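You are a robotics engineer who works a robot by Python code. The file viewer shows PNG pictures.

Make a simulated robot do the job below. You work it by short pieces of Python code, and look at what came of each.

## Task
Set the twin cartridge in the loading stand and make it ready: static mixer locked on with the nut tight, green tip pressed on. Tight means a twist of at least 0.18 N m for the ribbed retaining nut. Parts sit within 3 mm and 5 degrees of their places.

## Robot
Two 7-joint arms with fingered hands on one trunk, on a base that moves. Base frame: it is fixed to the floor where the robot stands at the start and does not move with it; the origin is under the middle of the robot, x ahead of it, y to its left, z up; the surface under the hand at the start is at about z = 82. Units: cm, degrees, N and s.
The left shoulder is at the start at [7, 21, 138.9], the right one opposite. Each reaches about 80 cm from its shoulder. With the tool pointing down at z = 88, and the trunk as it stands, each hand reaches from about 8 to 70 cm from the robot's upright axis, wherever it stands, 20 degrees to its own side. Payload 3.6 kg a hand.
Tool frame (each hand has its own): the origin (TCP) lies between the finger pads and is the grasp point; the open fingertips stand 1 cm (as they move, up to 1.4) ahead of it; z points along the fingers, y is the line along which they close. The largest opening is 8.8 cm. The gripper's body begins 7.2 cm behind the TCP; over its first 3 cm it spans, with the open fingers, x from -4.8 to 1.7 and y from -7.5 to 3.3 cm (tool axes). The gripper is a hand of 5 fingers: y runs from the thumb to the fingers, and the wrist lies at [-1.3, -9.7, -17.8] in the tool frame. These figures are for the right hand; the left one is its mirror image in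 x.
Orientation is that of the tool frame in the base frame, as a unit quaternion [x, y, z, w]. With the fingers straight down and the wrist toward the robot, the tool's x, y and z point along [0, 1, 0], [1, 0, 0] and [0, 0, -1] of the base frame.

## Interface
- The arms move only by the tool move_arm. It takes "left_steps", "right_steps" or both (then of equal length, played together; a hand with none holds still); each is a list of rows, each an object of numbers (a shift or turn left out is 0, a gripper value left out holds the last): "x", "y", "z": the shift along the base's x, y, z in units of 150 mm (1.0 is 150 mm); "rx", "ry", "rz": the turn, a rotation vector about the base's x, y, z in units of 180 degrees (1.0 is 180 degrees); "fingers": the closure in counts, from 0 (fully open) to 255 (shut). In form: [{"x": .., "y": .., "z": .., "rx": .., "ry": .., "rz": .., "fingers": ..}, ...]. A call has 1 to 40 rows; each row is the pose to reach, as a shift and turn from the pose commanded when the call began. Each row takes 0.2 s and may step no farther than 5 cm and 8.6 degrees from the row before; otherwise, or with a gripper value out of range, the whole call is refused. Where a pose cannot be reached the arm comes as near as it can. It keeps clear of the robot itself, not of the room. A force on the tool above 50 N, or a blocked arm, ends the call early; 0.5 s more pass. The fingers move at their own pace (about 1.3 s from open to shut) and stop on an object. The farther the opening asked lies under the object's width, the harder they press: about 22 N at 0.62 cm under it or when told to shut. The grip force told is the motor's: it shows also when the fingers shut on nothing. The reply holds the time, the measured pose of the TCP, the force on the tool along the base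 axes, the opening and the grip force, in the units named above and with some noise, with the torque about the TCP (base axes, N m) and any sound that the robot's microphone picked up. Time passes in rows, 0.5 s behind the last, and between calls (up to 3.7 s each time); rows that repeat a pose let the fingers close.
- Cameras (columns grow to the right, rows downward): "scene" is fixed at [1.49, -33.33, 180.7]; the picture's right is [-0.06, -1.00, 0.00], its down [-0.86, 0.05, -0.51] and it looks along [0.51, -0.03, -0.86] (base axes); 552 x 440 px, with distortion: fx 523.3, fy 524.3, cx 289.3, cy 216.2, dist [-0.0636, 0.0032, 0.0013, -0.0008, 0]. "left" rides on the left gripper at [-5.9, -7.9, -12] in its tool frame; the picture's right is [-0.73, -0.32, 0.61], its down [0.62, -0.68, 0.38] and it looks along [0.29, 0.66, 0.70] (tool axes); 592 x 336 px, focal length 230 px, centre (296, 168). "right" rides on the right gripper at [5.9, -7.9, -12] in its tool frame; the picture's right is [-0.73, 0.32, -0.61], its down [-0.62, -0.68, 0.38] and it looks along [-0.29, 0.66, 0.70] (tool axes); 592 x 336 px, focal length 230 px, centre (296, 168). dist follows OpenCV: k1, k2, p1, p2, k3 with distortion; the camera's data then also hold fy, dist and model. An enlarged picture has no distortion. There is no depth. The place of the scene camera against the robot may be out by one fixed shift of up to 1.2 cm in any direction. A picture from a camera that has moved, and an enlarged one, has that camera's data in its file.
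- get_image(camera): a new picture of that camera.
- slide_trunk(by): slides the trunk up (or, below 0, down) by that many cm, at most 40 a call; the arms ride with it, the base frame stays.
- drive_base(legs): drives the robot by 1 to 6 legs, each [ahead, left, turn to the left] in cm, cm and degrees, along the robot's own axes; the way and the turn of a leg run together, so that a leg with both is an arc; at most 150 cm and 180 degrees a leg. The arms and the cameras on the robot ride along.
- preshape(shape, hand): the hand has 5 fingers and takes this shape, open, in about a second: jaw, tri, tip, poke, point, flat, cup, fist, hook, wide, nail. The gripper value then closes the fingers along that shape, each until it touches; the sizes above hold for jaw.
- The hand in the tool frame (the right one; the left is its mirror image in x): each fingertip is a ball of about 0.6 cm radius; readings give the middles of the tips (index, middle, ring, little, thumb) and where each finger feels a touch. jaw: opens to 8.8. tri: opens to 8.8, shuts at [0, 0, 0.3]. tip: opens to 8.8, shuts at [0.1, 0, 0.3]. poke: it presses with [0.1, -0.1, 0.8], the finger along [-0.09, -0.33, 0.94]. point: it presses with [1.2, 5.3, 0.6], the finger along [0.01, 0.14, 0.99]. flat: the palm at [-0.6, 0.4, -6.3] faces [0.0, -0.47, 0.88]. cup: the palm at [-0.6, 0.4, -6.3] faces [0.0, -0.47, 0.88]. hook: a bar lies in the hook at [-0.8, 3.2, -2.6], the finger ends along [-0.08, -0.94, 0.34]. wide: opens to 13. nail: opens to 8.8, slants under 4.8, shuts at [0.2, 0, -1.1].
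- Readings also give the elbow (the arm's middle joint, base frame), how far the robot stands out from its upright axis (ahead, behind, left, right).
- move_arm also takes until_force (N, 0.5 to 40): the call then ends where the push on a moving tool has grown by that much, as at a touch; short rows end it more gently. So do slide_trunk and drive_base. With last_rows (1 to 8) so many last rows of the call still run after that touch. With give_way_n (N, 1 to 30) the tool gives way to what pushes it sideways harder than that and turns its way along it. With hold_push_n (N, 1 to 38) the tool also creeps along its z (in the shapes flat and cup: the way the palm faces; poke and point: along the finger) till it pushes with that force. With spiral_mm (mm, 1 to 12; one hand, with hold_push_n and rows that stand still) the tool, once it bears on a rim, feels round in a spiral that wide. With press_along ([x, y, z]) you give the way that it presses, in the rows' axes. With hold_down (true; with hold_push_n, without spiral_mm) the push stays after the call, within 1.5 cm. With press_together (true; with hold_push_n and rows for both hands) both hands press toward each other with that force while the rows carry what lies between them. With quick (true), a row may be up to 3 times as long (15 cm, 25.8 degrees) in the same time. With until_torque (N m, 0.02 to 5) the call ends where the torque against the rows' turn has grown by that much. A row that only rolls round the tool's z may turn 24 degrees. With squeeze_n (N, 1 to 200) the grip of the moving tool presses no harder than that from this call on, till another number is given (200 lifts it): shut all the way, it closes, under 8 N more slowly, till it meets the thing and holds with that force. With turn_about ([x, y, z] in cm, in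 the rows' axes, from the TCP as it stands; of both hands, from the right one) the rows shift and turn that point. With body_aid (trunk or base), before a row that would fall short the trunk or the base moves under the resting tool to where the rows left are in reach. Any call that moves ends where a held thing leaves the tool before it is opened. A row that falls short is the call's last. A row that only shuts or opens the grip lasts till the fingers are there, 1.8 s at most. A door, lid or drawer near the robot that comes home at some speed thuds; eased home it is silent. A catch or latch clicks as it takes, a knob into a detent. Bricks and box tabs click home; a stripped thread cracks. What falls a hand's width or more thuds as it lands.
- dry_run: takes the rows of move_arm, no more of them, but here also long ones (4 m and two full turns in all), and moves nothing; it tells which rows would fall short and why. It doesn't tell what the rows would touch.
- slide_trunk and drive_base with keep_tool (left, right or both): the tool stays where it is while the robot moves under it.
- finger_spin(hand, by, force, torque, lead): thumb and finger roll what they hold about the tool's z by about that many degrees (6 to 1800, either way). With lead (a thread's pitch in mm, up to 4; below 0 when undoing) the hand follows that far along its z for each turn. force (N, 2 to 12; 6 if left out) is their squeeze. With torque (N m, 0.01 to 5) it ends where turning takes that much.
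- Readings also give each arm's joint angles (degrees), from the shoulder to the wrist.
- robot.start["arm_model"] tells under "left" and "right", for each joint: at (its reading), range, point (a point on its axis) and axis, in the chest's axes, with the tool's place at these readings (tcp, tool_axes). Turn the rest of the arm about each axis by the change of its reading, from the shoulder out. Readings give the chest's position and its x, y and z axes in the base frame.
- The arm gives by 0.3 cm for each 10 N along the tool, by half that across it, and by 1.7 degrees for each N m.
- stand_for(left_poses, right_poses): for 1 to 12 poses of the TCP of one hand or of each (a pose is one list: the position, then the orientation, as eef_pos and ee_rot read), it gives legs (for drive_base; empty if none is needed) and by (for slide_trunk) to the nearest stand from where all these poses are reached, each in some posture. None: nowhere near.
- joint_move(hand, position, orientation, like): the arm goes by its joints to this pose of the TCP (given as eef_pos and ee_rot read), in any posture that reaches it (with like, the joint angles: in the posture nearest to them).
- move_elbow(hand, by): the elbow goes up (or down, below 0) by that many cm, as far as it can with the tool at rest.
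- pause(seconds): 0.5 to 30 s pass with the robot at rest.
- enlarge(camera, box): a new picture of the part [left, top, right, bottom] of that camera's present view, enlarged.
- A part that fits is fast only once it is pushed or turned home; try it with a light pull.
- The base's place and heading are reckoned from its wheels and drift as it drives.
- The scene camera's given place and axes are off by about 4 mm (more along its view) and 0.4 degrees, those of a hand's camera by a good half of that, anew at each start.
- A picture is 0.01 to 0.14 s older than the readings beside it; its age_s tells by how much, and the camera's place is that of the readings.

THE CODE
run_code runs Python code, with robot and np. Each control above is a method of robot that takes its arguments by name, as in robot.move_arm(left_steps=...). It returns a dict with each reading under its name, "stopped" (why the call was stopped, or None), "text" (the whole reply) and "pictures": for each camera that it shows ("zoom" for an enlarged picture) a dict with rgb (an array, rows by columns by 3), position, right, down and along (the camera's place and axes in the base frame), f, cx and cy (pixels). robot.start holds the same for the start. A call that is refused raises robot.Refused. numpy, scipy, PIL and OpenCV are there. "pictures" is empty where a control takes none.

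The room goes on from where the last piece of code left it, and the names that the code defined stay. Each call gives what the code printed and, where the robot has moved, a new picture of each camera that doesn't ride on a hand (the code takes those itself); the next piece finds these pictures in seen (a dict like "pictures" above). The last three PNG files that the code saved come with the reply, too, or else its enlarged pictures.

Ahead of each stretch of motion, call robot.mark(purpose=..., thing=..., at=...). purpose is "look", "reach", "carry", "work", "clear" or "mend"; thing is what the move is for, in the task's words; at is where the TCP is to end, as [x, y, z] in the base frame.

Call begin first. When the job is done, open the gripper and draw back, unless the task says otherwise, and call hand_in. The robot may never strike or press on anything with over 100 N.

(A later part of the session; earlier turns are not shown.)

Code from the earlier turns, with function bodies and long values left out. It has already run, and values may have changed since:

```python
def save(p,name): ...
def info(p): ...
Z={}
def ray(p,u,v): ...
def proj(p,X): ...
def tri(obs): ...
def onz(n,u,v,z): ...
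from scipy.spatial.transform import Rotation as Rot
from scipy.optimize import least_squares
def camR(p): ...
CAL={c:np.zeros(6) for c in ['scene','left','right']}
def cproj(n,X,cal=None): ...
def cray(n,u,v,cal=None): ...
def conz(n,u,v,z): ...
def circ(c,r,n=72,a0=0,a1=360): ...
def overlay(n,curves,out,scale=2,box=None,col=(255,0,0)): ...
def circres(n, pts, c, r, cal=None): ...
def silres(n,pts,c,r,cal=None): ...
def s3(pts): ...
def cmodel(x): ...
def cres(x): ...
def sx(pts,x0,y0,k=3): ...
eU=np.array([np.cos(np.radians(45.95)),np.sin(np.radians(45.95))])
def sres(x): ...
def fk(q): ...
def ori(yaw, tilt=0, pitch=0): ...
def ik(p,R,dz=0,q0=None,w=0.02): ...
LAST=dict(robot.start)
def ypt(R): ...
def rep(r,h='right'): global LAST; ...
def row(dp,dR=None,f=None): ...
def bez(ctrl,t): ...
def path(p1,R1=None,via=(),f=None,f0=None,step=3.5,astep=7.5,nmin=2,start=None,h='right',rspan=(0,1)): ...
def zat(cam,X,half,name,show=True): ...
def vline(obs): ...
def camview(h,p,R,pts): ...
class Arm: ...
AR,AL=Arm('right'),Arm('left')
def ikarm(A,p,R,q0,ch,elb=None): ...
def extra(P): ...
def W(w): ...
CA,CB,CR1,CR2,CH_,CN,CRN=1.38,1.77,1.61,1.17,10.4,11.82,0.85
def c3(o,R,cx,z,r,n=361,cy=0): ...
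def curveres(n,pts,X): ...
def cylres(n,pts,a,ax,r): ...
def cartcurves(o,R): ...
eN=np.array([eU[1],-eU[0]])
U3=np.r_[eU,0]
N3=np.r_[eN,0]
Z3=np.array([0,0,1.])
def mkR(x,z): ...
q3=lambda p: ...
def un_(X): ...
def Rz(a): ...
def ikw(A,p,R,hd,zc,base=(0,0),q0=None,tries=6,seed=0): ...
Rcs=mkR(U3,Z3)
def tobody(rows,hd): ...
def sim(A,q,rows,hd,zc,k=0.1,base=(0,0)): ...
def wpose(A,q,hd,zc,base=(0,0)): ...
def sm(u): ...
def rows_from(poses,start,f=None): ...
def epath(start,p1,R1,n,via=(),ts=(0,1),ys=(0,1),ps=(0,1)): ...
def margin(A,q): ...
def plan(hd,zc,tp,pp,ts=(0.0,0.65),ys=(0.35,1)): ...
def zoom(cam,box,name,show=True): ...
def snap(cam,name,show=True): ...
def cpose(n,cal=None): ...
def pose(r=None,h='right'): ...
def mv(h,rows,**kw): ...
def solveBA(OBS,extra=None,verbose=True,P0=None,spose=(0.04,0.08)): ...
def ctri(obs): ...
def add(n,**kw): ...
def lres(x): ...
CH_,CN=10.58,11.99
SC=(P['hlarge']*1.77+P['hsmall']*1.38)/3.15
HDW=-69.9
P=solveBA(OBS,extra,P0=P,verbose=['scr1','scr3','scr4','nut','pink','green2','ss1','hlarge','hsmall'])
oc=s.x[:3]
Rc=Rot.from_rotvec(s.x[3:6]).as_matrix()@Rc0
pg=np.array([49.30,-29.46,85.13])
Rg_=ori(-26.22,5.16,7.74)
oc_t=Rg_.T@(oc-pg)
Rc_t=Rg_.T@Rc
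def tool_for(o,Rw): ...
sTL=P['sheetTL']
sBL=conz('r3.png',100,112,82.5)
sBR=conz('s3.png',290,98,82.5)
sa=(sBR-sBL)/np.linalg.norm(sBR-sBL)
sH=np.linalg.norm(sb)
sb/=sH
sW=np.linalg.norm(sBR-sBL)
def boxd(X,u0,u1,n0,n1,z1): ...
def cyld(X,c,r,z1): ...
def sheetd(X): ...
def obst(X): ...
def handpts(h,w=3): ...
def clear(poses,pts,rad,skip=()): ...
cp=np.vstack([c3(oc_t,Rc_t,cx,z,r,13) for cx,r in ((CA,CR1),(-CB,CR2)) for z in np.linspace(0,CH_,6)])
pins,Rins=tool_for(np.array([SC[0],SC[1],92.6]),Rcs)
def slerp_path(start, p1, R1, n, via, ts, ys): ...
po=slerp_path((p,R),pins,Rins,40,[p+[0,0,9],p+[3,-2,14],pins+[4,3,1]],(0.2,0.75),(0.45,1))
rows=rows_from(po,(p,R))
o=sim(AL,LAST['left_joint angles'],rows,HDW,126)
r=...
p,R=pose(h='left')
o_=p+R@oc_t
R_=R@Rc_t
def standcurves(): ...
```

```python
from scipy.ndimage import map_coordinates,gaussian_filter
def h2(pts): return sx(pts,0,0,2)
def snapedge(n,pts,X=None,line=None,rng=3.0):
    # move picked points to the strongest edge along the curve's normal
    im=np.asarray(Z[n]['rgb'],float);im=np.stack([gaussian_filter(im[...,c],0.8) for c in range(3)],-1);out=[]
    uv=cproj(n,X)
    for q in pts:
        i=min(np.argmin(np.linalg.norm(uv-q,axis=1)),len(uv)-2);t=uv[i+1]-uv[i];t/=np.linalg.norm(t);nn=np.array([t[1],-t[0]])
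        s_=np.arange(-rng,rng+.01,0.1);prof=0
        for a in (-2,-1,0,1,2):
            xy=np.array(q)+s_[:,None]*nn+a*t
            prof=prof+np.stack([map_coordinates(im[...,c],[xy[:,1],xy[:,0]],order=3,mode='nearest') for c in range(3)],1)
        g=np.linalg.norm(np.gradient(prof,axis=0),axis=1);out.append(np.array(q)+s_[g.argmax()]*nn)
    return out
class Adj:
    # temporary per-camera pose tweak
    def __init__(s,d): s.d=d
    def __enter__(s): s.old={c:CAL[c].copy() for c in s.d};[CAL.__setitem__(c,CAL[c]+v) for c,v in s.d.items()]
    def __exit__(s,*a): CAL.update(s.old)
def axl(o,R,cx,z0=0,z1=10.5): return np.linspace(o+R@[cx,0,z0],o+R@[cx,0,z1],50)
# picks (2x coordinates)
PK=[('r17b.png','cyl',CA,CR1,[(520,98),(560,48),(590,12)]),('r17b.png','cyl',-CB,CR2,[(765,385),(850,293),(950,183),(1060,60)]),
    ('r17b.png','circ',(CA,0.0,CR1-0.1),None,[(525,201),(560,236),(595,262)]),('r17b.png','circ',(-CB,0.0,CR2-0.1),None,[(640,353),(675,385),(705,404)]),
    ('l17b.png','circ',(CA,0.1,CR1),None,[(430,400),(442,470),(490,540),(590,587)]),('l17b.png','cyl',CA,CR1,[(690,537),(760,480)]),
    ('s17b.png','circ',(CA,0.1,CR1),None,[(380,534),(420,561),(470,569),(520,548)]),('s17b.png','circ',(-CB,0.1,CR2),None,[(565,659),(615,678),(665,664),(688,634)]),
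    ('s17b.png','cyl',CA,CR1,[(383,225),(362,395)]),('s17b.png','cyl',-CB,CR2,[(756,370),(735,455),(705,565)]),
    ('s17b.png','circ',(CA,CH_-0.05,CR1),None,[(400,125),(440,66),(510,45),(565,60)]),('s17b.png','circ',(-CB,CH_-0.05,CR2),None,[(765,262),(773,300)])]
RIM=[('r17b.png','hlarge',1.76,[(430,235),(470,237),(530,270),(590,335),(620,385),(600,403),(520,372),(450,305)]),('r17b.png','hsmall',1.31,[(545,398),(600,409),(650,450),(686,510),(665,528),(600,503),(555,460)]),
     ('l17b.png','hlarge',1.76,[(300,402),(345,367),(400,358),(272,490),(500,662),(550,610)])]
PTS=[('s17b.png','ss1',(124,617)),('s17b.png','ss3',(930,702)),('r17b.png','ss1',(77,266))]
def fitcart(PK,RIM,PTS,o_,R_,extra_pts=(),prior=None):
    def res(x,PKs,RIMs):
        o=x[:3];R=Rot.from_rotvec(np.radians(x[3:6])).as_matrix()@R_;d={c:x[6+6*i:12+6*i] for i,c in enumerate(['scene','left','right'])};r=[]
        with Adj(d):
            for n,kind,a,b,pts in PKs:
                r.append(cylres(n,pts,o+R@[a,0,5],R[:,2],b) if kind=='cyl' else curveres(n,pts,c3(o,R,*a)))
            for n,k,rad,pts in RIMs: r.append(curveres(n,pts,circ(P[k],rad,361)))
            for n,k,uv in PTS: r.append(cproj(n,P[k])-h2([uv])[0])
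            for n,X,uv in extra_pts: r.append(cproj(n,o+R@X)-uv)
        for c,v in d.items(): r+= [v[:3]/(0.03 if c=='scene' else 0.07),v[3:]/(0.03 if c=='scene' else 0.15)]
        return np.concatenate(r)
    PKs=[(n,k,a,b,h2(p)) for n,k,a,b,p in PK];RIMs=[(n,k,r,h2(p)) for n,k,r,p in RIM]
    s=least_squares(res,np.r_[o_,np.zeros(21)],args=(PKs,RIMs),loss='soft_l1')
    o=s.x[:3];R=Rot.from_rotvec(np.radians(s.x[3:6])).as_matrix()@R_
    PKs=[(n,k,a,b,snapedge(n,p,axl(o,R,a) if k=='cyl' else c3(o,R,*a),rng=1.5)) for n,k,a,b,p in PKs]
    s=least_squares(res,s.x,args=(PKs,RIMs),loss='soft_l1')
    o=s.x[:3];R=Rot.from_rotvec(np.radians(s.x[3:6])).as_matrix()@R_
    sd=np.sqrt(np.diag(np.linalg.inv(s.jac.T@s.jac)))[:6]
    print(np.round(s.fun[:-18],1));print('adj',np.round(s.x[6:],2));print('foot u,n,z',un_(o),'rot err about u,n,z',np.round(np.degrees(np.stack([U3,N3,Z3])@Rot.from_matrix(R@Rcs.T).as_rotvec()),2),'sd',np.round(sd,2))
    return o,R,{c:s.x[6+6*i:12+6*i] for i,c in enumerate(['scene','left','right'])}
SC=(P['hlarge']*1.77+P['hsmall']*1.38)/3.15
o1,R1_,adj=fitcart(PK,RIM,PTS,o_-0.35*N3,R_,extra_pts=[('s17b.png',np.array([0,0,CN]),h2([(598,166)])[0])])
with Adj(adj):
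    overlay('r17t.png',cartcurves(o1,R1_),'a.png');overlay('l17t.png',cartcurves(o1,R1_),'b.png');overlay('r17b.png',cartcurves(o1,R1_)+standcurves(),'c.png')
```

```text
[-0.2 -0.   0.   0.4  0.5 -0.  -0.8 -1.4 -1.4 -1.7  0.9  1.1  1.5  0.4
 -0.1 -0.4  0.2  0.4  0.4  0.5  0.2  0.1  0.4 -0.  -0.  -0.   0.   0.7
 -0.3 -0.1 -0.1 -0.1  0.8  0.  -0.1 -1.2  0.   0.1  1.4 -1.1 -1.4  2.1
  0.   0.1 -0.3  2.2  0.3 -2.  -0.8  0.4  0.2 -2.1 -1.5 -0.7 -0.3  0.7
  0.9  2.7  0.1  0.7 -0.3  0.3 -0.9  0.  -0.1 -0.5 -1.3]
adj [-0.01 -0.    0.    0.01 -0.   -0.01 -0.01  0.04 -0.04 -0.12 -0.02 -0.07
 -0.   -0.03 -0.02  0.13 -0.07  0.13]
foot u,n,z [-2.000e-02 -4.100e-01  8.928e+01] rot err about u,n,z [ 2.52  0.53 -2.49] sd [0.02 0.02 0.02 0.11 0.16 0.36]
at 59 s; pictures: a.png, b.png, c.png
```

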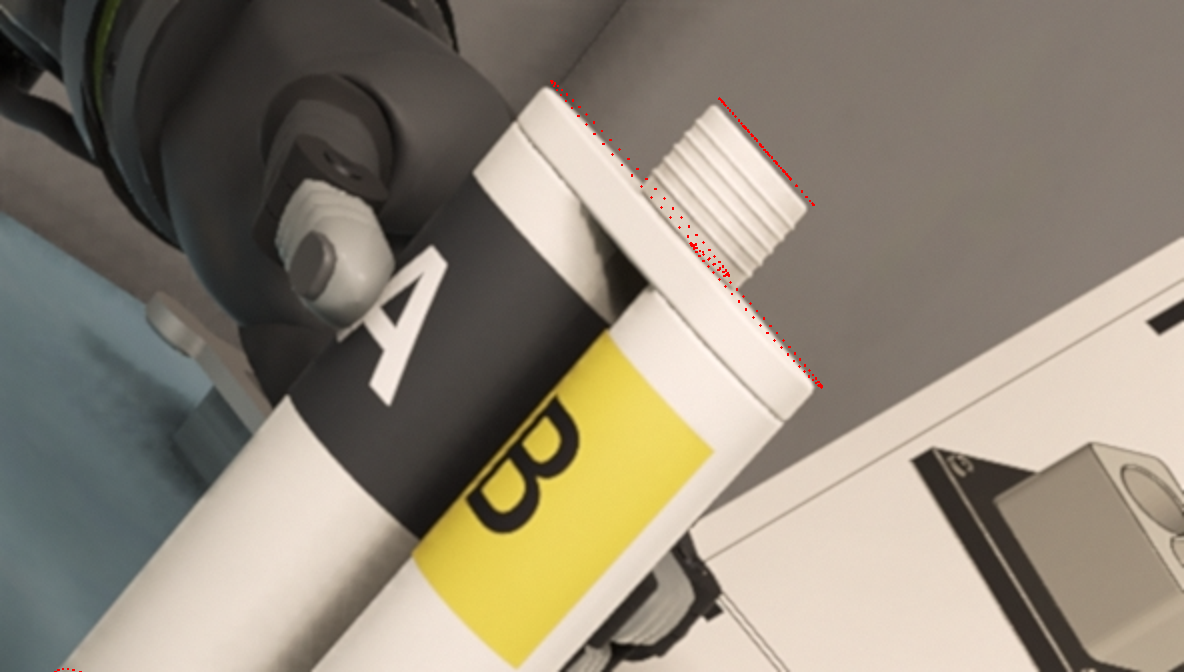

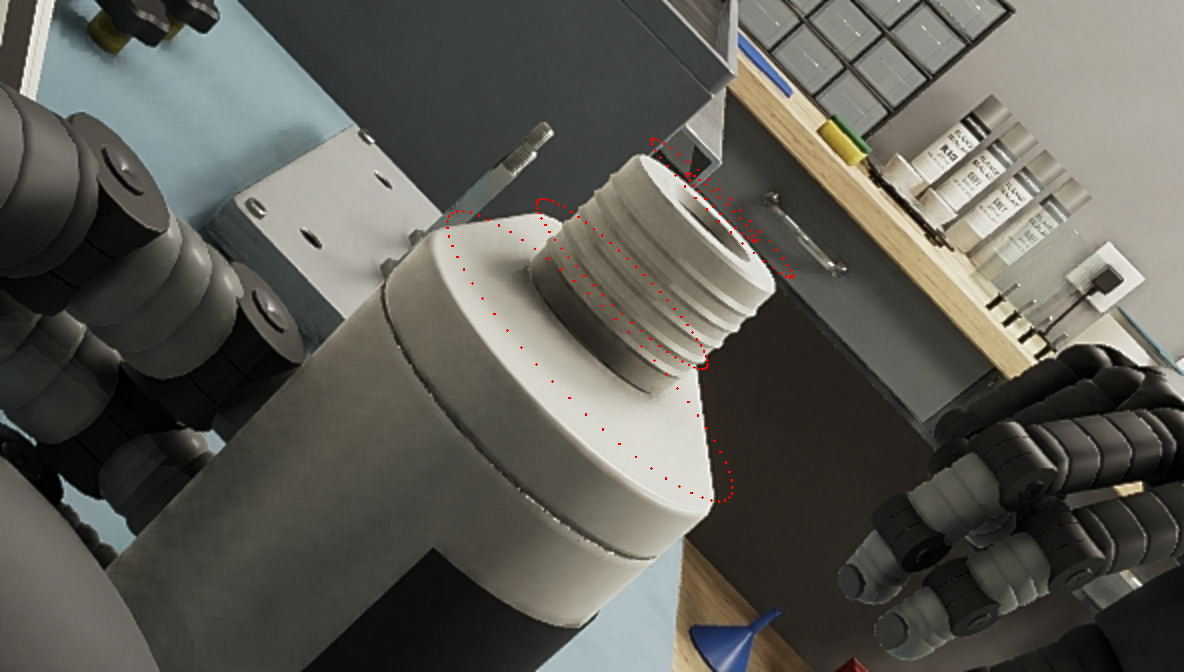

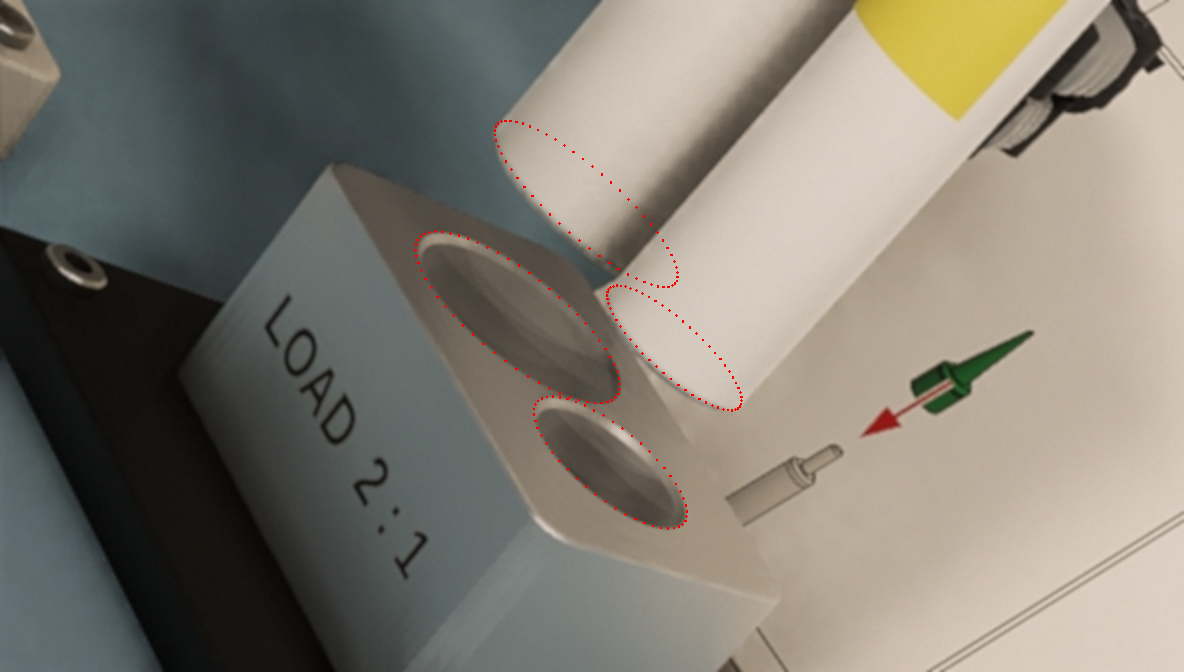

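```python
p,R=pose(h='left');o1[2]-=0.08;oc_t=R.T@(o1-p);Rc_t=R.T@R1_
Rcs=mkR(Rz(0.3)@U3,Z3)
p1,Rr=tool_for(np.array([SC[0],SC[1],87.75]),Rcs)
r=mv('left',path(p1,Rr,h='left',step=0.6,astep=1.5));print(r['left_elbow'])
p,R=pose(h='left');o_=p+R@oc_t;R_=R@Rc_t;print(un_(o_),np.round(np.degrees(np.stack([U3,N3,Z3])@Rot.from_matrix(R_@Rcs.T).as_rotvec()),2))
zat('right',[SC[0],SC[1],88],30,'r18b.png',show=False);zat('left',o_,45,'l18b.png',show=False);zat('scene',[SC[0],SC[1],92],35,'s18b.png',show=False)
with Adj(adj):
    overlay('r18b.png',cartcurves(o_,R_)+standcurves(),'a.png');overlay('l18b.png',cartcurves(o_,R_)+standcurves(),'b.png');overlay('s18b.png',cartcurves(o_,R_)+standcurves(),'c.png')
```

```text
t 60.7 stopped None pos [ 39.55862525 -40.56931387  95.01      ] ypt [-111.87  -83.97   26.57] F [0.5, -0.4, -1.0] T [0.0, -0.02, 0.03] w 2.94 grip 10.9 q [19.6, 37.3, -12.5, 68.0, 128.0, -71.9, -10.1]
    ['left_touch: [[-0.68, 1.8, 0.35], [0.89, 1.69, 0.21], [2.33, 1.71, 0.08], [3.56, 1.35, -0.83], [-0.02, -1.37, 0.12]]']
[42.95, -2.83, 100.0]
[-9.000e-02 -1.000e-02  8.786e+01] [-0.08 -0.35 -0.2 ]
at 61 s; pictures: scene, a.png, b.png, c.png
```

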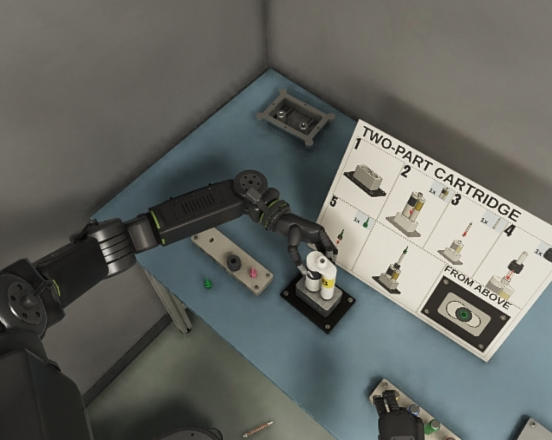

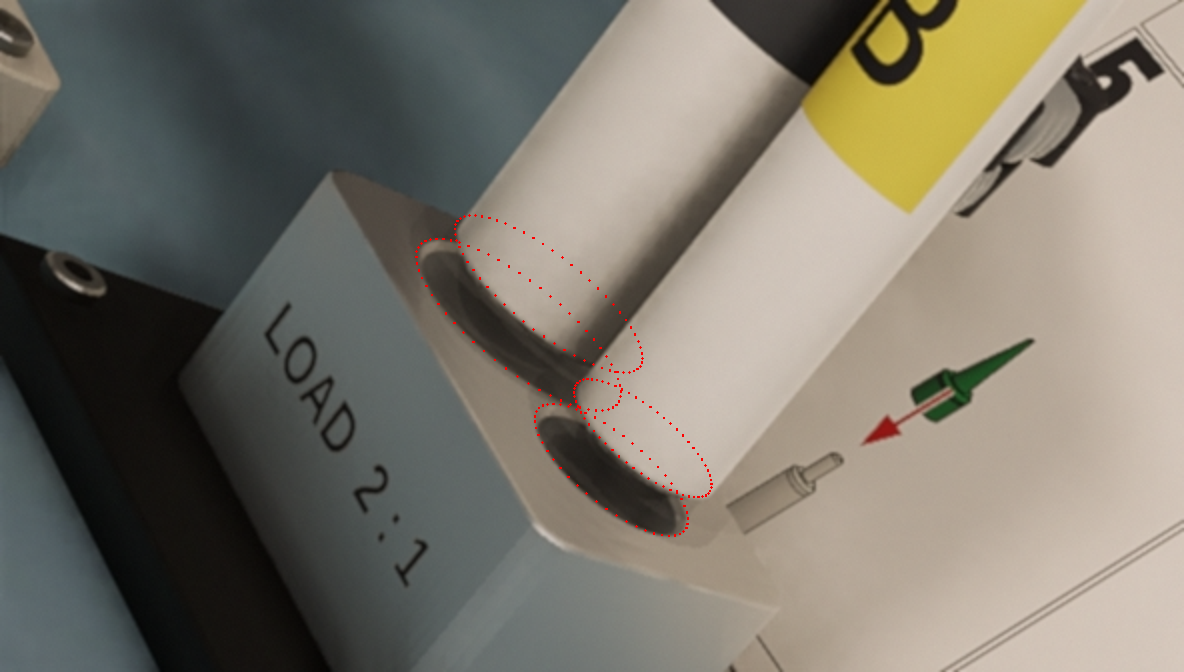

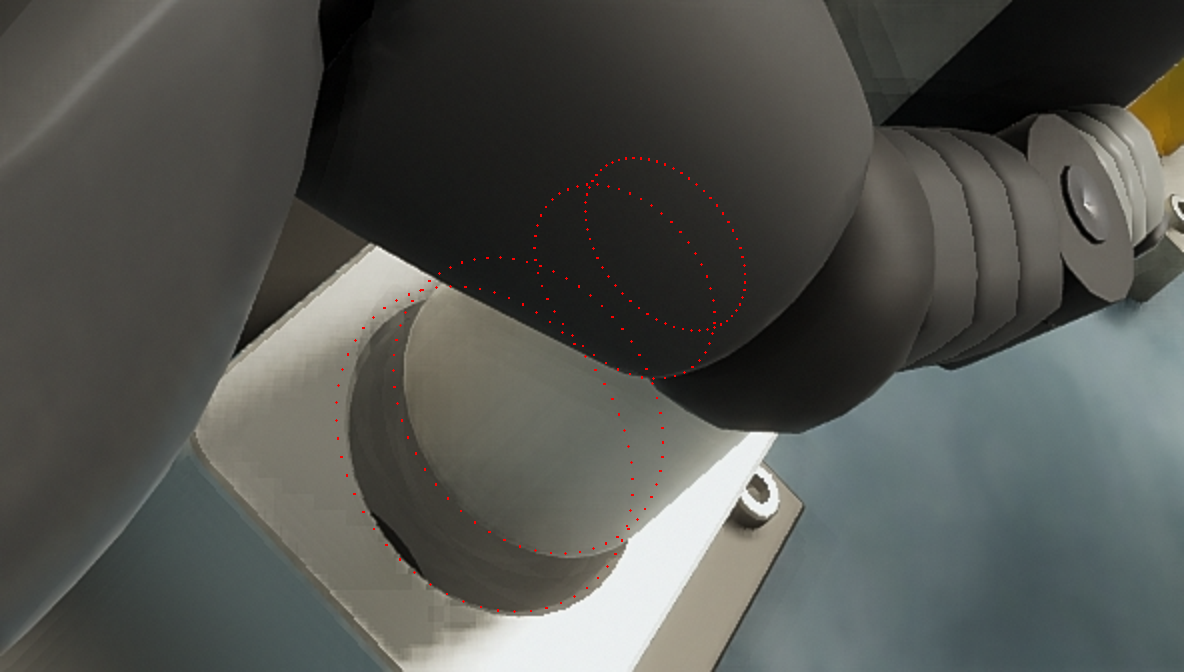

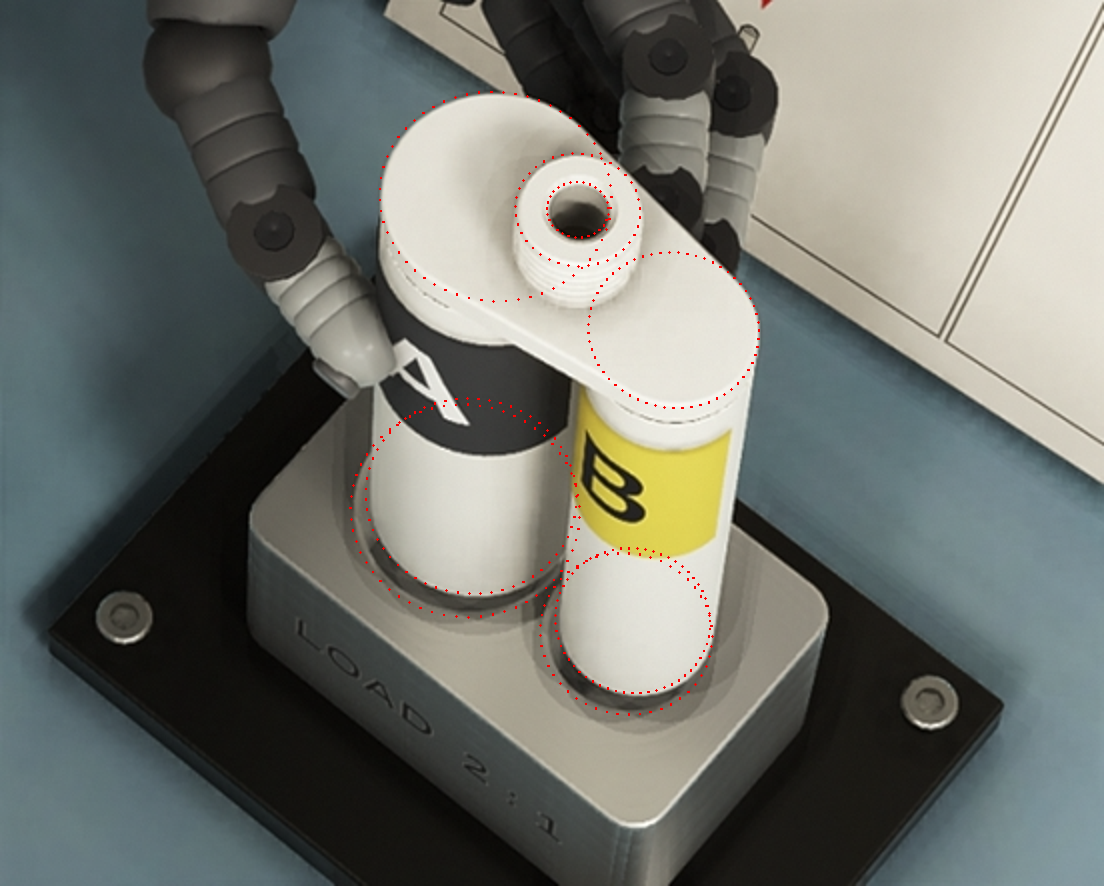

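```python
d=0.08*U3
rows=[row(d*min(1,i/1.5)+[0,0,-z]) for i,z in enumerate([0.2,0.45,0.7,0.95,1.3,1.7,2.1,2.5,2.85,3.05],1)]
r=mv('left',rows,until_force=4)
p,R=pose(h='left');o_=p+R@oc_t;R_=R@Rc_t;print(un_(o_))
zat('right',[SC[0],SC[1],90],42,'r19b.png');zat('scene',[SC[0],SC[1],92],35,'s19b.png')
```

```text
t 63.3 stopped None pos [ 39.41078957 -40.41718034  91.74      ] ypt [-111.87  -83.97   26.57] F [-0.2, 0.2, -2.3] T [-0.02, 0.0, 0.01] w 2.94 grip 11.1 q [20.6, 34.6, -12.9, 60.9, 127.3, -74.7, -15.4]
    ['left_touch: [[-0.51, 1.82, 0.33], [0.89, 1.67, 0.24], [2.31, 1.64, 0.11], [3.6, 1.35, -0.83], [-0.04, -1.38, 0.09]]']
[-8.000e-02 -2.200e-01  8.459e+01]
at 63 s; pictures: scene, r19b.png, s19b.png
```

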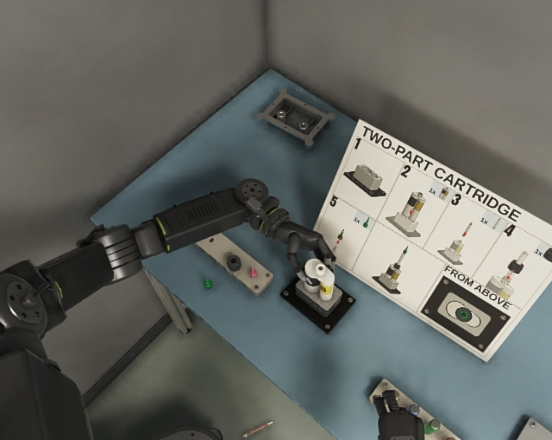

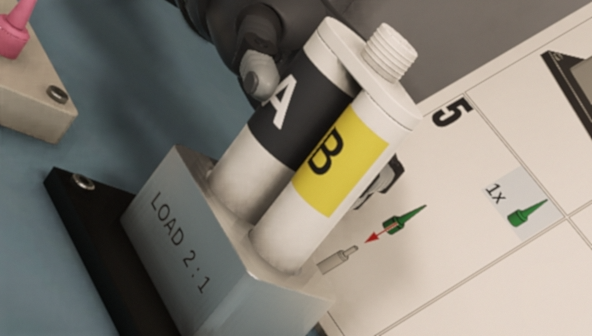

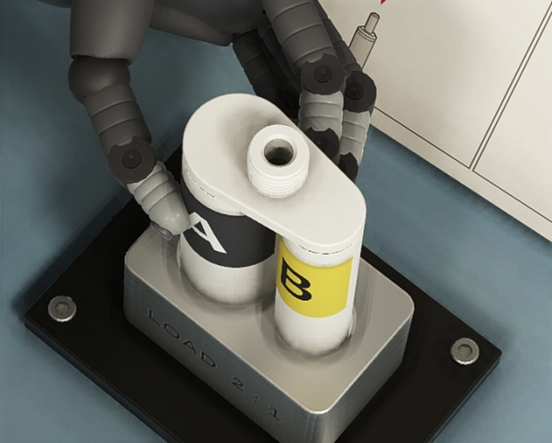

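```python
d=0.12*N3+0.04*U3
r=mv('left',[row(d*min(1,i/2)+[0,0,-0.16*i]) for i in range(1,10)],until_force=4)
p,R=pose(h='left');o_=p+R@oc_t;R_=R@Rc_t;print(un_(o_),r['left_fingertips'])
zat('right',[SC[0],SC[1],90],42,'r20b.png');zat('scene',[SC[0],SC[1],92],35,'s20b.png')
```

```text
t 65.4 stopped stopped in row 8 (left hand): the force on the tool changed by as much as was asked; the commanded pose now lies on the row's line, as far along as the tool got pos [ 39.57991255 -40.47960963  91.04      ] ypt [-109.86  -83.89   24.56] F [-1.6, 0.3, -0.2] T [0.0, 0.0, -0.02] w 2.87 grip 11.3 q [22.0, 35.0, -15.7, 58.1, 129.5, -74.7, -17.8]
    ['left_touch: [[-0.48, 1.81, 0.23], [0.91, 1.8, 0.2], [2.17, 1.76, 0.14], [4.01, 1.83, -1.19], [-0.06, -1.36, -0.01]]']
[ 2.000e-02 -6.000e-02  8.388e+01] [[-0.39, 2.1, 0.21], [0.86, 2.11, 0.37], [2.28, 2.02, -0.02], [3.55, 1.77, -1.04], [0.05, -1.79, 0.17]]
at 65 s; pictures: scene, r20b.png, s20b.png
```

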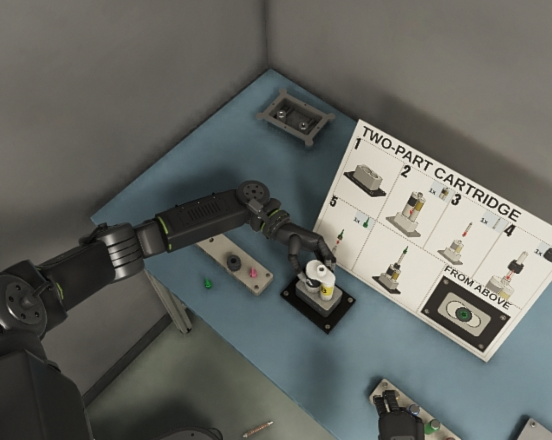

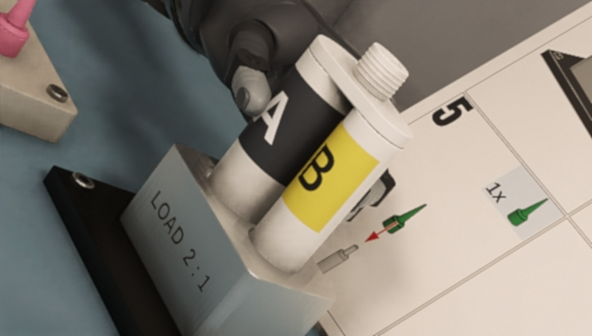

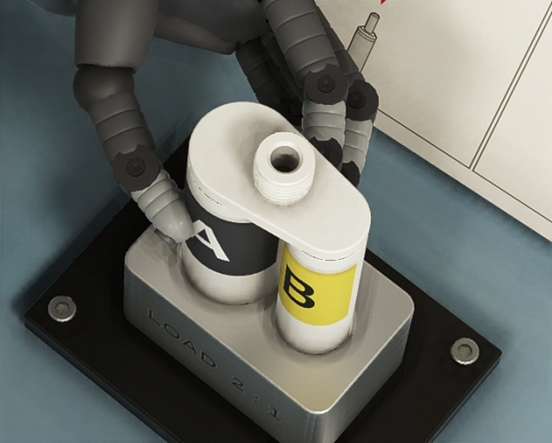

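```python
def fl(z): return np.concatenate([circres('rs.png',sx([(400,272),(470,305),(520,365),(540,420)],130,0),[*P['hlarge'][:2],z[0]],1.66),circres('rs.png',sx([(460,592),(520,630),(548,690)],130,0),[*P['hsmall'][:2],z[0]],1.21),circres('ss.png',sx([(480,503),(525,488),(575,505)],130,50),[*P['hsmall'][:2],z[0]],1.21)])
s=least_squares(fl,[84]);print('bore floor',s.x,np.round(s.fun,1))
zoom('scene',[220,395,300,440],'s20m.png')
mf=conz('s20m.png',180,343,0.75);mt=conz('s20m.png',335,265,0.55);md=(mt-mf)/np.linalg.norm(mt-mf);print(mf,mt,np.linalg.norm(mt-mf),np.degrees(np.arctan2(md[1],md[0])))
print('leg',un_(conz('s0',184,330,0)))
Bw=Rz(HDW);NB=Bw.T@N3
def show(o,tag,A=AL):
    print(tag,'min margin',round(min(margin(A,x[0]) for x in o)),'maxstep',np.abs(np.diff([x[0] for x in o],axis=0)).max().round(),'q',np.round(o[-1][0]),'elbow u,n,z',un_(o[-1][1][3]).round(),'max elbow u',max(un_(x[1][3])[0] for x in o),'wrist',un_(o[-1][1][5]).round())
YM=np.degrees(np.arctan2(md[1],md[0]))-90
p,R=pose(h='left');zc=122.3
for tk,ytk in (([20,16],YM),([22,10],YM),([24,10],YM+30)):
    ptk=Bw@[*tk,0]+[0,0,zc-27];Rtk=ori(ytk,0,10)
    p1=p-2.2*R[:,2]+[0,0,0.6]
    rows=path(p1,R,h='left')+[];o=sim(AL,LAST['left_joint angles'],rows,HDW,zc)
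    rows=path(ptk,Rtk,via=[p1+[0,0,14],p1+[-4,12,16]],start=(p1,R),rspan=(0.15,1));o=sim(AL,o[-1][0],rows,HDW,zc);show(o,'tuck %s'%tk)
    hp,hr=handpts('left',2.5);print('   hand n max',((hp@Rtk.T+ptk)@N3+hr).max().round(1),'elbow n',(o[-1][1][3]@N3+7).round(1))
    z2=61;st=wpose(AL,o[-1][0],HDW,z2);pm=mf+3.2*md
    rows=path(pm+[0,0,6],ori(YM),via=[pm+[0,0,25]],start=st);o=sim(AL,o[-1][0],rows,HDW,z2);show(o,'  above')
    rows=path(pm,ori(YM),start=wpose(AL,o[-1][0],HDW,z2),step=1);o=sim(AL,o[-1][0],rows,HDW,z2);show(o,'  pick')
```

```text
bore floor [83.36567946] [ 1.1  1.5 -0.1 -4.   0.9  0.4 -1.9  3.7 -0.2 -1.8]
[ 24.88709579 -20.86846921   0.75      ] [ 27.9104019  -28.24931568   0.55      ] 7.9785509001936346 -67.72525327637169
leg [ 45.99 -12.74   0.  ]
tuck [20, 16] min margin -10 maxstep 7.0 q [-46.  61.  17. 154.  87. -61. -49.] elbow u,n,z [ 47. -37. 110.] max elbow u 46.98 wrist [ 20. -26. 111.]
   hand n max 36.7 elbow n 27.0
  above min margin -9 maxstep 13.0 q [  2.  42. -41.  95.  71. -51. -71.] elbow u,n,z [ 35. -30.  37.] max elbow u 46.84 wrist [ 12. -16.  24.]
  pick min margin 30 maxstep 3.0 q [  4.  36. -45.  80.  76. -46. -83.] elbow u,n,z [ 32. -30.  35.] max elbow u 34.74 wrist [ 12. -16.  18.]
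tuck [22, 10] min margin -10 maxstep 10.0 q [ -3.  65. -28. 154.  71. -56. -26.] elbow u,n,z [ 43. -28. 108.] max elbow u 44.41 wrist [ 14. -26. 111.]
   hand n max 35.9 elbow n 36.1
  above min margin -9 maxstep 7.0 q [  5.  45. -48.  95.  74. -47. -70.] elbow u,n,z [ 35. -29.  38.] max elbow u 42.79 wrist [ 12. -16.  24.]
  pick min margin 34 maxstep 3.0 q [  7.  38. -50.  80.  79. -43. -82.] elbow u,n,z [ 32. -29.  36.] max elbow u 35.05 wrist [ 12. -16.  18.]
tuck [24, 10] min margin -17 maxstep 17.0 q [-17.  59. -23. 161.  35. -59.   8.] elbow u,n,z [ 43. -32. 105.] max elbow u 45.94 wrist [ 14. -31. 111.]
   hand n max 31.4 elbow n 31.6
  above min margin -16 maxstep 10.0 q [  8.  46. -52.  95.  75. -44. -69.] elbow u,n,z [ 35. -28.  39.] max elbow u 43.82 wrist [ 12. -16.  24.]
  pick min margin 37 maxstep 3.0 q [  9.  39. -54.  80.  81. -41. -81.] elbow u,n,z [ 32. -28.  36.] max elbow u 35.17 wrist [ 12. -16.  18.]
at 65 s; pictures: s20m.png
```

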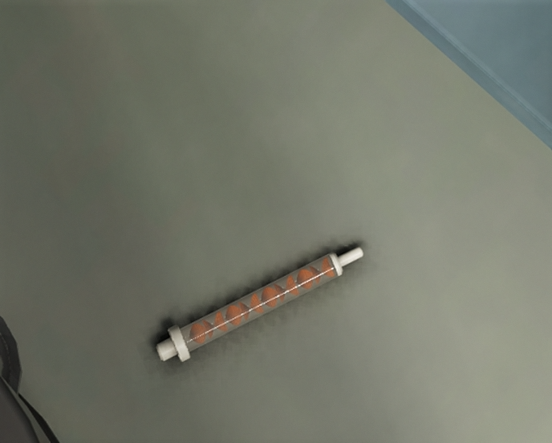

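```python
def poses_of(rows,start):
    p0,R0_=start;return [(p0+15*np.array([a['x'],a['y'],a['z']]),Rot.from_rotvec(np.pi*np.array([a.get('rx',0),a.get('ry',0),a.get('rz',0)])).as_matrix()@R0_) for a in rows]
_obst=obst
def obst(X):
    d=_obst(X);d['cart']=boxd(X,-3,3,-1.6,1.6,95.5);return d
p1=p-2.2*R[:,2]+[0,0,0.6];o1_=sim(AL,LAST['left_joint angles'],path(p1,R,h='left'),HDW,zc)
for tk,ytk,dz,pt in (([30,0],-120,30,0),([30,0],-100,33,0),([26,6],-100,36,0),([22,12],-85,38,0),([31,-3],-135,30,0),([20,18],-70,38,0)):
    ptk=Bw@[*tk,0]+[0,0,zc-dz];Rtk=ori(ytk,0,pt)
    rows=path(ptk,Rtk,via=[p1+[0,0,16],ptk+[12,0,30-(30-dz)]],start=(p1,R),rspan=(0.12,1));o=sim(AL,o1_[-1][0],rows,HDW,zc);show(o,'tuck %s %s'%(tk,ytk))
    hp,hr=handpts('left',2.5);print('   hand n max',((hp@Rtk.T+ptk)@N3+hr).max().round(1),'elbow n',(o[-1][1][3]@N3+7).round(1),{k:v for k,v in clear(poses_of(rows,(p1,R)),hp,hr).items() if v[0]<4})
    st=wpose(AL,o[-1][0],HDW,z2)
    rows=path(pm+[0,0,6],ori(YM),via=[pm+[0,0,20]],start=st);o=sim(AL,o[-1][0],rows,HDW,z2);show(o,'  above')
```

```text
tuck [30, 0] -120 min margin -3 maxstep 12.0 q [ 55.  37. -90. 142.  27. -76.  54.] elbow u,n,z [ 24. -15. 107.] max elbow u 40.13 wrist [ -0. -31. 110.]
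   hand n max 32.2 elbow n 49.1 {'stand': (1.2, 0, 20), 'sheet': (2.6, 0, 23), 'cart': (-0.1, 3, 16)}
  above min margin -1 maxstep 21.0 q [  72.   38. -147.   95.   63.    8.  -12.] elbow u,n,z [ 24. -13.  51.] max elbow u 35.61 wrist [ 12. -16.  24.]
tuck [30, 0] -100 min margin -7 maxstep 14.0 q [  60.   30. -103.  140.   15.  -87.   82.] elbow u,n,z [ 20. -14. 108.] max elbow u 41.63 wrist [ -1. -34. 107.]
   hand n max 32.9 elbow n 49.6 {'stand': (1.2, 0, 20), 'sheet': (2.6, 0, 23), 'cart': (-0.1, 3, 16)}
  above min margin -3 maxstep 13.0 q [  68.   41. -140.   95.   27.    4.   20.] elbow u,n,z [ 26. -13.  50.] max elbow u 34.36 wrist [ 12. -16.  24.]
tuck [26, 6] -100 min margin -13 maxstep 33.0 q [ -3.  39. -57. 146.  -4. -81.  38.] elbow u,n,z [ 34. -33.  97.] max elbow u 45.76 wrist [  6. -35. 104.]
   hand n max 31.9 elbow n 30.6 {'stand': (1.2, 0, 20), 'sheet': (2.6, 0, 23), 'cart': (-0.2, 3, 12)}
  above min margin -2 maxstep 18.0 q [ 28.  52. -81.  95.  85. -30. -64.] elbow u,n,z [ 35. -22.  43.] max elbow u 40.02 wrist [ 12. -16.  24.]
tuck [22, 12] -85 min margin -19 maxstep 20.0 q [-39.  34. -33. 149. -18. -68.  34.] elbow u,n,z [ 40. -47. 100.] max elbow u 46.5 wrist [ 12. -38. 102.]
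   hand n max 31.1 elbow n 16.6 {'stand': (1.2, 0, 20), 'sheet': (2.6, 0, 23), 'cart': (-0.1, 3, 16)}
  above min margin -5 maxstep 16.0 q [ 18.  50. -67.  95.  80. -36. -66.] elbow u,n,z [ 35. -24.  41.] max elbow u 41.86 wrist [ 12. -16.  24.]
tuck [31, -3] -135 min margin 4 maxstep 10.0 q [ 55.  33. -86. 135.  38. -68.  35.] elbow u,n,z [ 22. -15. 107.] max elbow u 37.62 wrist [ -3. -29. 110.]
   hand n max 33.6 elbow n 49.1 {'stand': (1.2, 0, 20), 'sheet': (2.6, 0, 23), 'cart': (-0.1, 3, 16)}
  above min margin 8 maxstep 14.0 q [  44.   52. -103.   95.   93.  -20.  -64.] elbow u,n,z [ 33. -19.  45.] max elbow u 35.44 wrist [ 12. -16.  24.]
tuck [20, 18] -70 min margin -19 maxstep 18.0 q [-62.   5.  -7. 152.  -9. -52.  10.] elbow u,n,z [ 32. -63. 106.] max elbow u 46.53 wrist [ 16. -39. 102.]
   hand n max 31.7 elbow n 0.6 {'stand': (1.2, 0, 20), 'sheet': (2.6, 0, 23), 'cart': (-0.2, 3, 12)}
  above min margin -7 maxstep 12.0 q [  6.  45. -49.  95.  74. -46. -69.] elbow u,n,z [ 35. -28.  38.] max elbow u 40.73 wrist [ 12. -16.  24.]
at 65 s; pictures: none, as the robot has not moved
```

```python
def jlin(A,q0,q1,hd,zc,n=21):
    B=Rz(hd);ch=np.array([0,0,zc])+B@[0.3,0,0];o=[];po=[]
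    for u in np.linspace(0,1,n):
        q=np.array(q0)+(np.array(q1)-q0)*u;t,R_,ps,_=A.fk(q);o.append((q,ps@B.T+ch));po.append((B@t+ch,B@R_))
    return o,po
def armclear(o):
    out={}
    for i,(q,ps) in enumerate(o):
        X=np.linspace(ps[3],ps[5],6)
        for k,d in obst(X).items():
            m=(d-np.array([6.8,6,5.5,5,5,5.5])).min()
            if k not in out or m<out[k][0]: out[k]=(round(float(m),1),i)
    return {k:v for k,v in out.items() if v[0]<6}
p2=p-3.2*R[:,2]+[0,0,11]
rows_up=path(p2,R,via=[p-3.5*R[:,2]+[0,0,0.3],p-3.5*R[:,2]+[0,0,1]],h='left',step=1.8);o=sim(AL,LAST['left_joint angles'],rows_up,HDW,zc);qa=o[-1][0];print(np.round(qa))
for tk,yr,dz,pt in (([32,-3],-68,27,20),([33,-4],-75,26,15)):
    ptk=Bw@[*tk,0]+[0,0,zc-dz];Rtk=ori(yr+HDW,0,pt)
    for ey in (26,32):
        qb,e=ikarm(AL,np.array([*tk,-dz],float),ori(yr,0,pt),np.array([0,20,-35,130,45,-60,-27.]),np.array([0.3,0,0]),ey)
        o,po=jlin(AL,qa,qb,HDW,zc);show(o,'tuck %s e%.1f'%(tk,e));hp,hr=handpts('left',2.5)
        print('   hand n max',((hp@Rtk.T+ptk)@N3+hr).max().round(1),'elbow n',(o[-1][1][3]@N3+7).round(1),{k:v for k,v in clear(po,hp,hr).items() if v[0]<6},armclear(o))
        st=wpose(AL,qb,HDW,z2)
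        rows=path(pm+[0,0,6],ori(YM),via=[pm+[0,0,16]],start=st);o=sim(AL,qb,rows,HDW,z2);show(o,'  above')
        for yi in (-100,-120,-140):
            pi_=np.array([SC[0],SC[1],101.]);rows=path(pi_,ori(yi,88),via=[pi_+[-10,8,6]],start=wpose(AL,qb,HDW,128));o=sim(AL,qb,rows,HDW,128);show(o,'  ins %d'%yi)
```

```text
[ 24.  45. -13.  72. 133. -72.  -2.]
tuck [32, -3] e0.0 min margin 3 maxstep 5.0 q [ -2.  12. -30. 139.  37. -78. -22.] elbow u,n,z [ 23. -38.  92.] max elbow u 33.03 wrist [  1. -27. 109.]
   hand n max 35.3 elbow n 26.1 {'table': (5.3, 11, 20), 'stand': (4.7, 5, 22), 'cart': (-1.9, 4, 23)} {'cart': (2.5, 8)}
  above min margin 5 maxstep 7.0 q [  5.  44. -46.  95.  73. -48. -70.] elbow u,n,z [ 35. -29.  38.] max elbow u 37.78 wrist [ 12. -16.  24.]
  ins -100 min margin -10 maxstep 9.0 q [  4.  16. -33. 111. -64. -61. -16.] elbow u,n,z [ 23. -34.  98.] max elbow u 29.45 wrist [ -2. -20. 103.]
  ins -120 min margin -4 maxstep 9.0 q [  8.  40. -43. 118. -52. -53.  -4.] elbow u,n,z [ 33. -28. 104.] max elbow u 35.06 wrist [  5. -20. 103.]
  ins -140 min margin -3 maxstep 8.0 q [ -8.  37. -19. 118. -34. -16. -24.] elbow u,n,z [ 35. -34. 103.] max elbow u 38.94 wrist [ 11. -17. 103.]
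tuck [32, -3] e0.0 min margin 5 maxstep 5.0 q [  7.  24. -39. 139.  38. -69.  -9.] elbow u,n,z [ 26. -31.  94.] max elbow u 33.03 wrist [  1. -27. 109.]
   hand n max 35.3 elbow n 32.4 {'table': (5.6, 11, 20), 'stand': (4.5, 5, 21), 'cart': (-1.7, 5, 23)} {'cart': (3.4, 8)}
  above min margin 5 maxstep 7.0 q [  9.  47. -54.  95.  76. -44. -68.] elbow u,n,z [ 35. -27.  39.] max elbow u 38.1 wrist [ 12. -16.  24.]
  ins -100 min margin -11 maxstep 9.0 q [  4.  17. -33. 111. -63. -62. -16.] elbow u,n,z [ 24. -34.  98.] max elbow u 29.59 wrist [ -2. -20. 103.]
  ins -120 min margin -4 maxstep 9.0 q [ 11.  43. -47. 118. -51. -56.  -1.] elbow u,n,z [ 33. -27. 105.] max elbow u 35.31 wrist [  5. -20. 103.]
  ins -140 min margin -3 maxstep 9.0 q [ -6.  41. -23. 118. -43. -18. -12.] elbow u,n,z [ 36. -32. 104.] max elbow u 39.5 wrist [ 11. -17. 103.]
tuck [33, -4] e0.0 min margin 2 maxstep 4.0 q [ 15.  19. -40. 134.  45. -79. -13.] elbow u,n,z [ 22. -29.  94.] max elbow u 33.03 wrist [ -2. -25. 111.]
   hand n max 37.4 elbow n 35.0 {'stand': (5.9, 5, 21), 'cart': (-0.8, 5, 23)} {'cart': (3.3, 8)}
  above min margin 7 maxstep 7.0 q [ 12.  48. -59.  95.  78. -41. -67.] elbow u,n,z [ 35. -26.  40.] max elbow u 37.5 wrist [ 12. -16.  24.]
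  ins -100 min margin -16 maxstep 12.0 q [  9.  23. -40. 111. -60. -69. -12.] elbow u,n,z [ 25. -31. 100.] max elbow u 29.07 wrist [ -2. -20. 103.]
  ins -120 min margin -3 maxstep 9.0 q [ 21.  48. -61. 118. -50. -63.   6.] elbow u,n,z [ 34. -23. 108.] max elbow u 35.23 wrist [  5. -20. 103.]
  ins -140 min margin -2 maxstep 12.0 q [  2.  50. -35. 118. -54. -26.   7.] elbow u,n,z [ 38. -29. 107.] max elbow u 39.86 wrist [ 11. -17. 103.]
tuck [33, -4] e0.0 min margin 8 maxstep 4.0 q [ 20.  25. -45. 135.  47. -73.  -7.] elbow u,n,z [ 24. -26.  96.] max elbow u 33.03 wrist [ -2. -25. 111.]
   hand n max 37.4 elbow n 38.2 {'cart': (-0.6, 4, 22)} {'cart': (4.0, 9)}
  above min margin 10 maxstep 7.0 q [ 15.  49. -62.  95.  79. -39. -67.] elbow u,n,z [ 35. -25.  40.] max elbow u 37.48 wrist [ 12. -16.  24.]
  ins -100 min margin -16 maxstep 12.0 q [  9.  23. -41. 111. -60. -69. -12.] elbow u,n,z [ 25. -31. 100.] max elbow u 29.01 wrist [ -2. -20. 103.]
  ins -120 min margin -3 maxstep 9.0 q [ 22.  48. -62. 118. -50. -64.   7.] elbow u,n,z [ 34. -23. 108.] max elbow u 35.19 wrist [  5. -20. 103.]
  ins -140 min margin -2 maxstep 12.0 q [  4.  52. -39. 118. -56. -29.  11.] elbow u,n,z [ 38. -28. 108.] max elbow u 39.9 wrist [ 11. -17. 103.]
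at 65 s; pictures: none, as the robot has not moved
```

```python
p2=p-3.0*R[:,2]+[-2,3,16]
rows_up=path(p2,R,via=[p-3.8*R[:,2]+[0,0,0.3],p-3.8*R[:,2]+[0,0,1],p-3.8*R[:,2]+[0,0,8]],h='left',step=2.2);o=sim(AL,LAST['left_joint angles'],rows_up,HDW,zc);qa=o[-1][0];show(o,'up')
# cartridge as its true hull for the exit check
def cartd(X):
    t=np.clip(((X[:,:2]-SC[:2])@eU+CB)/(CA+CB),0,1);c=SC[:2]+np.outer(-CB+t*(CA+CB),eU);d=np.stack([np.linalg.norm(X[:,:2]-c,axis=1)-(CR2+t*(CR1-CR2)),X[:,2]-94.0],1)
    return np.minimum(np.linalg.norm(np.maximum(d,0),axis=1)+np.minimum(d.max(1),0),cyld(X,SC,0.9,95.4))
def obst(X):
    d=_obst(X);d['cart']=cartd(X);return d
print([clear([x],*handpts('left',5.6))['cart'][0] for x in poses_of(rows_up,(p,R))],clear(poses_of(rows_up,(p,R)),*handpts('left',5.6))['sheet'])
tk=[31.5,-3];dz=28
qb,e=ikarm(AL,np.array([*tk,-dz],float),ori(-68,0,20),np.array([0,20,-35,130,45,-60,-27.]),np.array([0.3,0,0]),30)
ptk=Bw@[*tk,0]+[0,0,zc-dz];Rtk=ori(-68+HDW,0,20)
o,po=jlin(AL,qa,qb,HDW,zc);show(o,'tuck');hp,hr=handpts('left',5.6)
print('   hand n max',((hp@Rtk.T+ptk)@N3+hr).max().round(1),'elbow n',(o[-1][1][3]@N3+7).round(1),{k:v for k,v in clear(po,hp,hr).items() if v[0]<7},armclear(o))
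pr,Rr=pose(h='right');prt=Bw@[41,-25,0]+[0,0,98];Rrt=ori(HDW+55,0,25)
rows_r=path(prt,Rrt,nmin=len(rows_up));print(len(rows_r),len(rows_up));o=sim(AR,LAST['right_joint angles'],rows_r,HDW,zc);show(o,'right',AR)
hp,hr=handpts('right',4.5);print('right n max',((hp@Rrt.T+prt)@N3+hr).max().round(1),pr)
print(camview('right',prt+[0,0,z2-zc],Rrt,[pm]))
```

```text
up min margin 3 maxstep 5.0 q [ 15.  49.  -4.  89. 132. -67.   8.] elbow u,n,z [ 36. -24. 104.] max elbow u 36.19 wrist [ 24.   3. 107.]
[0.5, 1.1, 1.8, 2.2, 2.3, 2.9, 3.8, 4.8, 6.0, 7.3, 8.1, 8.3] (2.4, 2, 23)
tuck min margin 5 maxstep 5.0 q [  1.  20. -36. 139.  37. -71. -16.] elbow u,n,z [ 26. -35.  93.] max elbow u 36.17 wrist [  2. -27. 108.]
   hand n max 34.9 elbow n 29.0 {'cart': (2.5, 5, 23)} {}
12 12
right min margin -46 maxstep 16.0 q [ 158.   74. -193.  124.   21.   17.   51.] elbow u,n,z [-48. -67. 128.] max elbow u -46.41 wrist [-46. -45. 110.]
right n max 31.1 [ 13.10482742 -49.02120008  94.38      ]
(array([-19.7, -38.2,  44.2]), array([[ 50., 132.,  65.]]))
at 65 s; pictures: none, as the robot has not moved
```

```python
qr=np.array(LAST['right_joint angles'])
for tkr,yr,dzr,q0 in (([40,-24],45,22,[0,50,-10,100,100,-55,-40]),([40,-24],45,22,[60,60,-80,105,60,5,20]),([40,-24],45,22,[60,60,-80,105,-60,20,100]),([41,-24],50,26,[70,60,-100,105,40,20,40])):
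    for ey in (-40,-48):
        qb_r,e=ikarm(AR,np.array([*tkr,-dzr],float),ori(yr,0,25),np.array(q0,float),np.array([0.3,0,0]),ey)
        o,po=jlin(AR,qr,qb_r,HDW,zc);show(o,'R e%.1f'%e,AR);hp,hr=handpts('right',4.5)
        print('    z',np.round([x[0][2] for x in po[::2]]),'n',np.round([x[0]@N3 for x in po[::2]]),'n max',((hp@po[-1][1].T+po[-1][0])@N3+hr).max().round(1))
```

```text
R e0.0 min margin 11 maxstep 8.0 q [-14.  37.  22. 133.  79. -67. -29.] elbow u,n,z [-35. -71.  99.] max elbow u -34.89 wrist [-43. -46. 112.]
    z [ 95.  96.  98. 101. 103. 105. 106. 106. 104. 102. 100.] n [43. 43. 43. 43. 43. 42. 41. 39. 36. 32. 26.] n max 30.3
R e0.0 min margin 11 maxstep 8.0 q [-28.  60.  20. 133.  86. -41. -25.] elbow u,n,z [-41. -75. 108.] max elbow u -41.48 wrist [-43. -46. 112.]
    z [ 95.  95.  97.  99. 100. 101. 101. 101. 100. 100. 100.] n [43. 43. 42. 42. 42. 41. 39. 36. 33. 29. 26.] n max 30.3
R e0.0 min margin 11 maxstep 5.0 q [ 13. 100. -42. 133. 147.  -3. -72.] elbow u,n,z [-47. -72. 126.] max elbow u -46.0 wrist [-43. -46. 112.]
    z [ 95.  95.  95.  96.  96.  96.  97.  97.  98.  99. 100.] n [43. 42. 41. 40. 38. 36. 34. 32. 29. 27. 26.] n max 30.3
R e0.0 min margin 11 maxstep 4.0 q [ 21.  99. -48. 133. 127.  -4. -52.] elbow u,n,z [-47. -72. 125.] max elbow u -46.0 wrist [-43. -46. 112.]
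    z [ 95.  95.  95.  96.  96.  97.  97.  98.  98.  99. 100.] n [43. 42. 41. 40. 38. 37. 34. 32. 30. 27. 26.] n max 30.3
R e0.0 min margin 4 maxstep 7.0 q [-34. 143. -22. 133.  96.  47.  -2.] elbow u,n,z [-43. -54. 141.] max elbow u -43.21 wrist [-43. -46. 112.]
    z [ 95.  94.  94.  94.  95.  96.  98. 100. 102. 102. 100.] n [43. 41. 39. 35. 31. 27. 23. 21. 22. 24. 26.] n max 30.3
R e0.0 min margin 11 maxstep 6.0 q [-20. 119. -20. 133.  87.  21.  -3.] elbow u,n,z [-47. -65. 135.] max elbow u -46.0 wrist [-43. -46. 112.]
    z [ 95.  95.  95.  95.  96.  96.  97.  98.  99. 100. 100.] n [43. 42. 40. 38. 35. 32. 29. 27. 25. 25. 26.] n max 30.3
R e0.0 min margin 5 maxstep 7.0 q [-46. 142. -17. 125.  91.  50.  -2.] elbow u,n,z [-45. -51. 137.] max elbow u -44.72 wrist [-44. -45. 108.]
    z [95. 94. 93. 92. 92. 93. 95. 98. 99. 99. 96.] n [43. 41. 39. 35. 30. 25. 21. 20. 21. 24. 26.] n max 31.4
R e0.0 min margin 13 maxstep 7.0 q [-37. 118.  -9. 125.  75.  25.   3.] elbow u,n,z [-48. -62. 132.] max elbow u -46.0 wrist [-44. -45. 108.]
    z [95. 94. 94. 94. 93. 93. 94. 95. 96. 97. 96.] n [43. 42. 40. 38. 35. 31. 28. 26. 25. 25. 26.] n max 31.4
at 65 s; pictures: none, as the robot has not moved
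```

```python
robot.mark(purpose='clear',thing='twin cartridge',at=p2.round(1).tolist())
rows=[row([0,0,0.05],f=W(3.6)),row([0,0,0.15],f=W(4.8)),row([0,0,0.25],f=W(5.8))]+[dict(a,z=a['z']+0.25/15*(1-i/len(rows_up))) for i,a in enumerate(rows_up)]
r=mv('left',rows);print(r['left_elbow'])
zat('right',[SC[0],SC[1],90],42,'r21.png',show=False);zat('scene',[SC[0],SC[1],92],35,'s21.png',show=False)
o_=np.array([SC[0],SC[1],83.37])
overlay('r21.png',cartcurves(o_,Rcs)+standcurves(),'a.png');overlay('s21.png',cartcurves(o_,Rcs)+standcurves(),'b.png')
```

```text
t 69.5 stopped None pos [ 40.72578662 -37.28569782 107.23      ] ypt [-110.07  -83.97   24.93] F [-0.6, -0.4, 0.0] T [0.02, 0.01, -0.03] w 6.01 grip 0.0 q [15.7, 54.2, -10.1, 89.7, 138.5, -63.1, 4.1]
    []
[47.61, 2.5, 105.04]
at 69 s; pictures: scene, a.png, b.png
```

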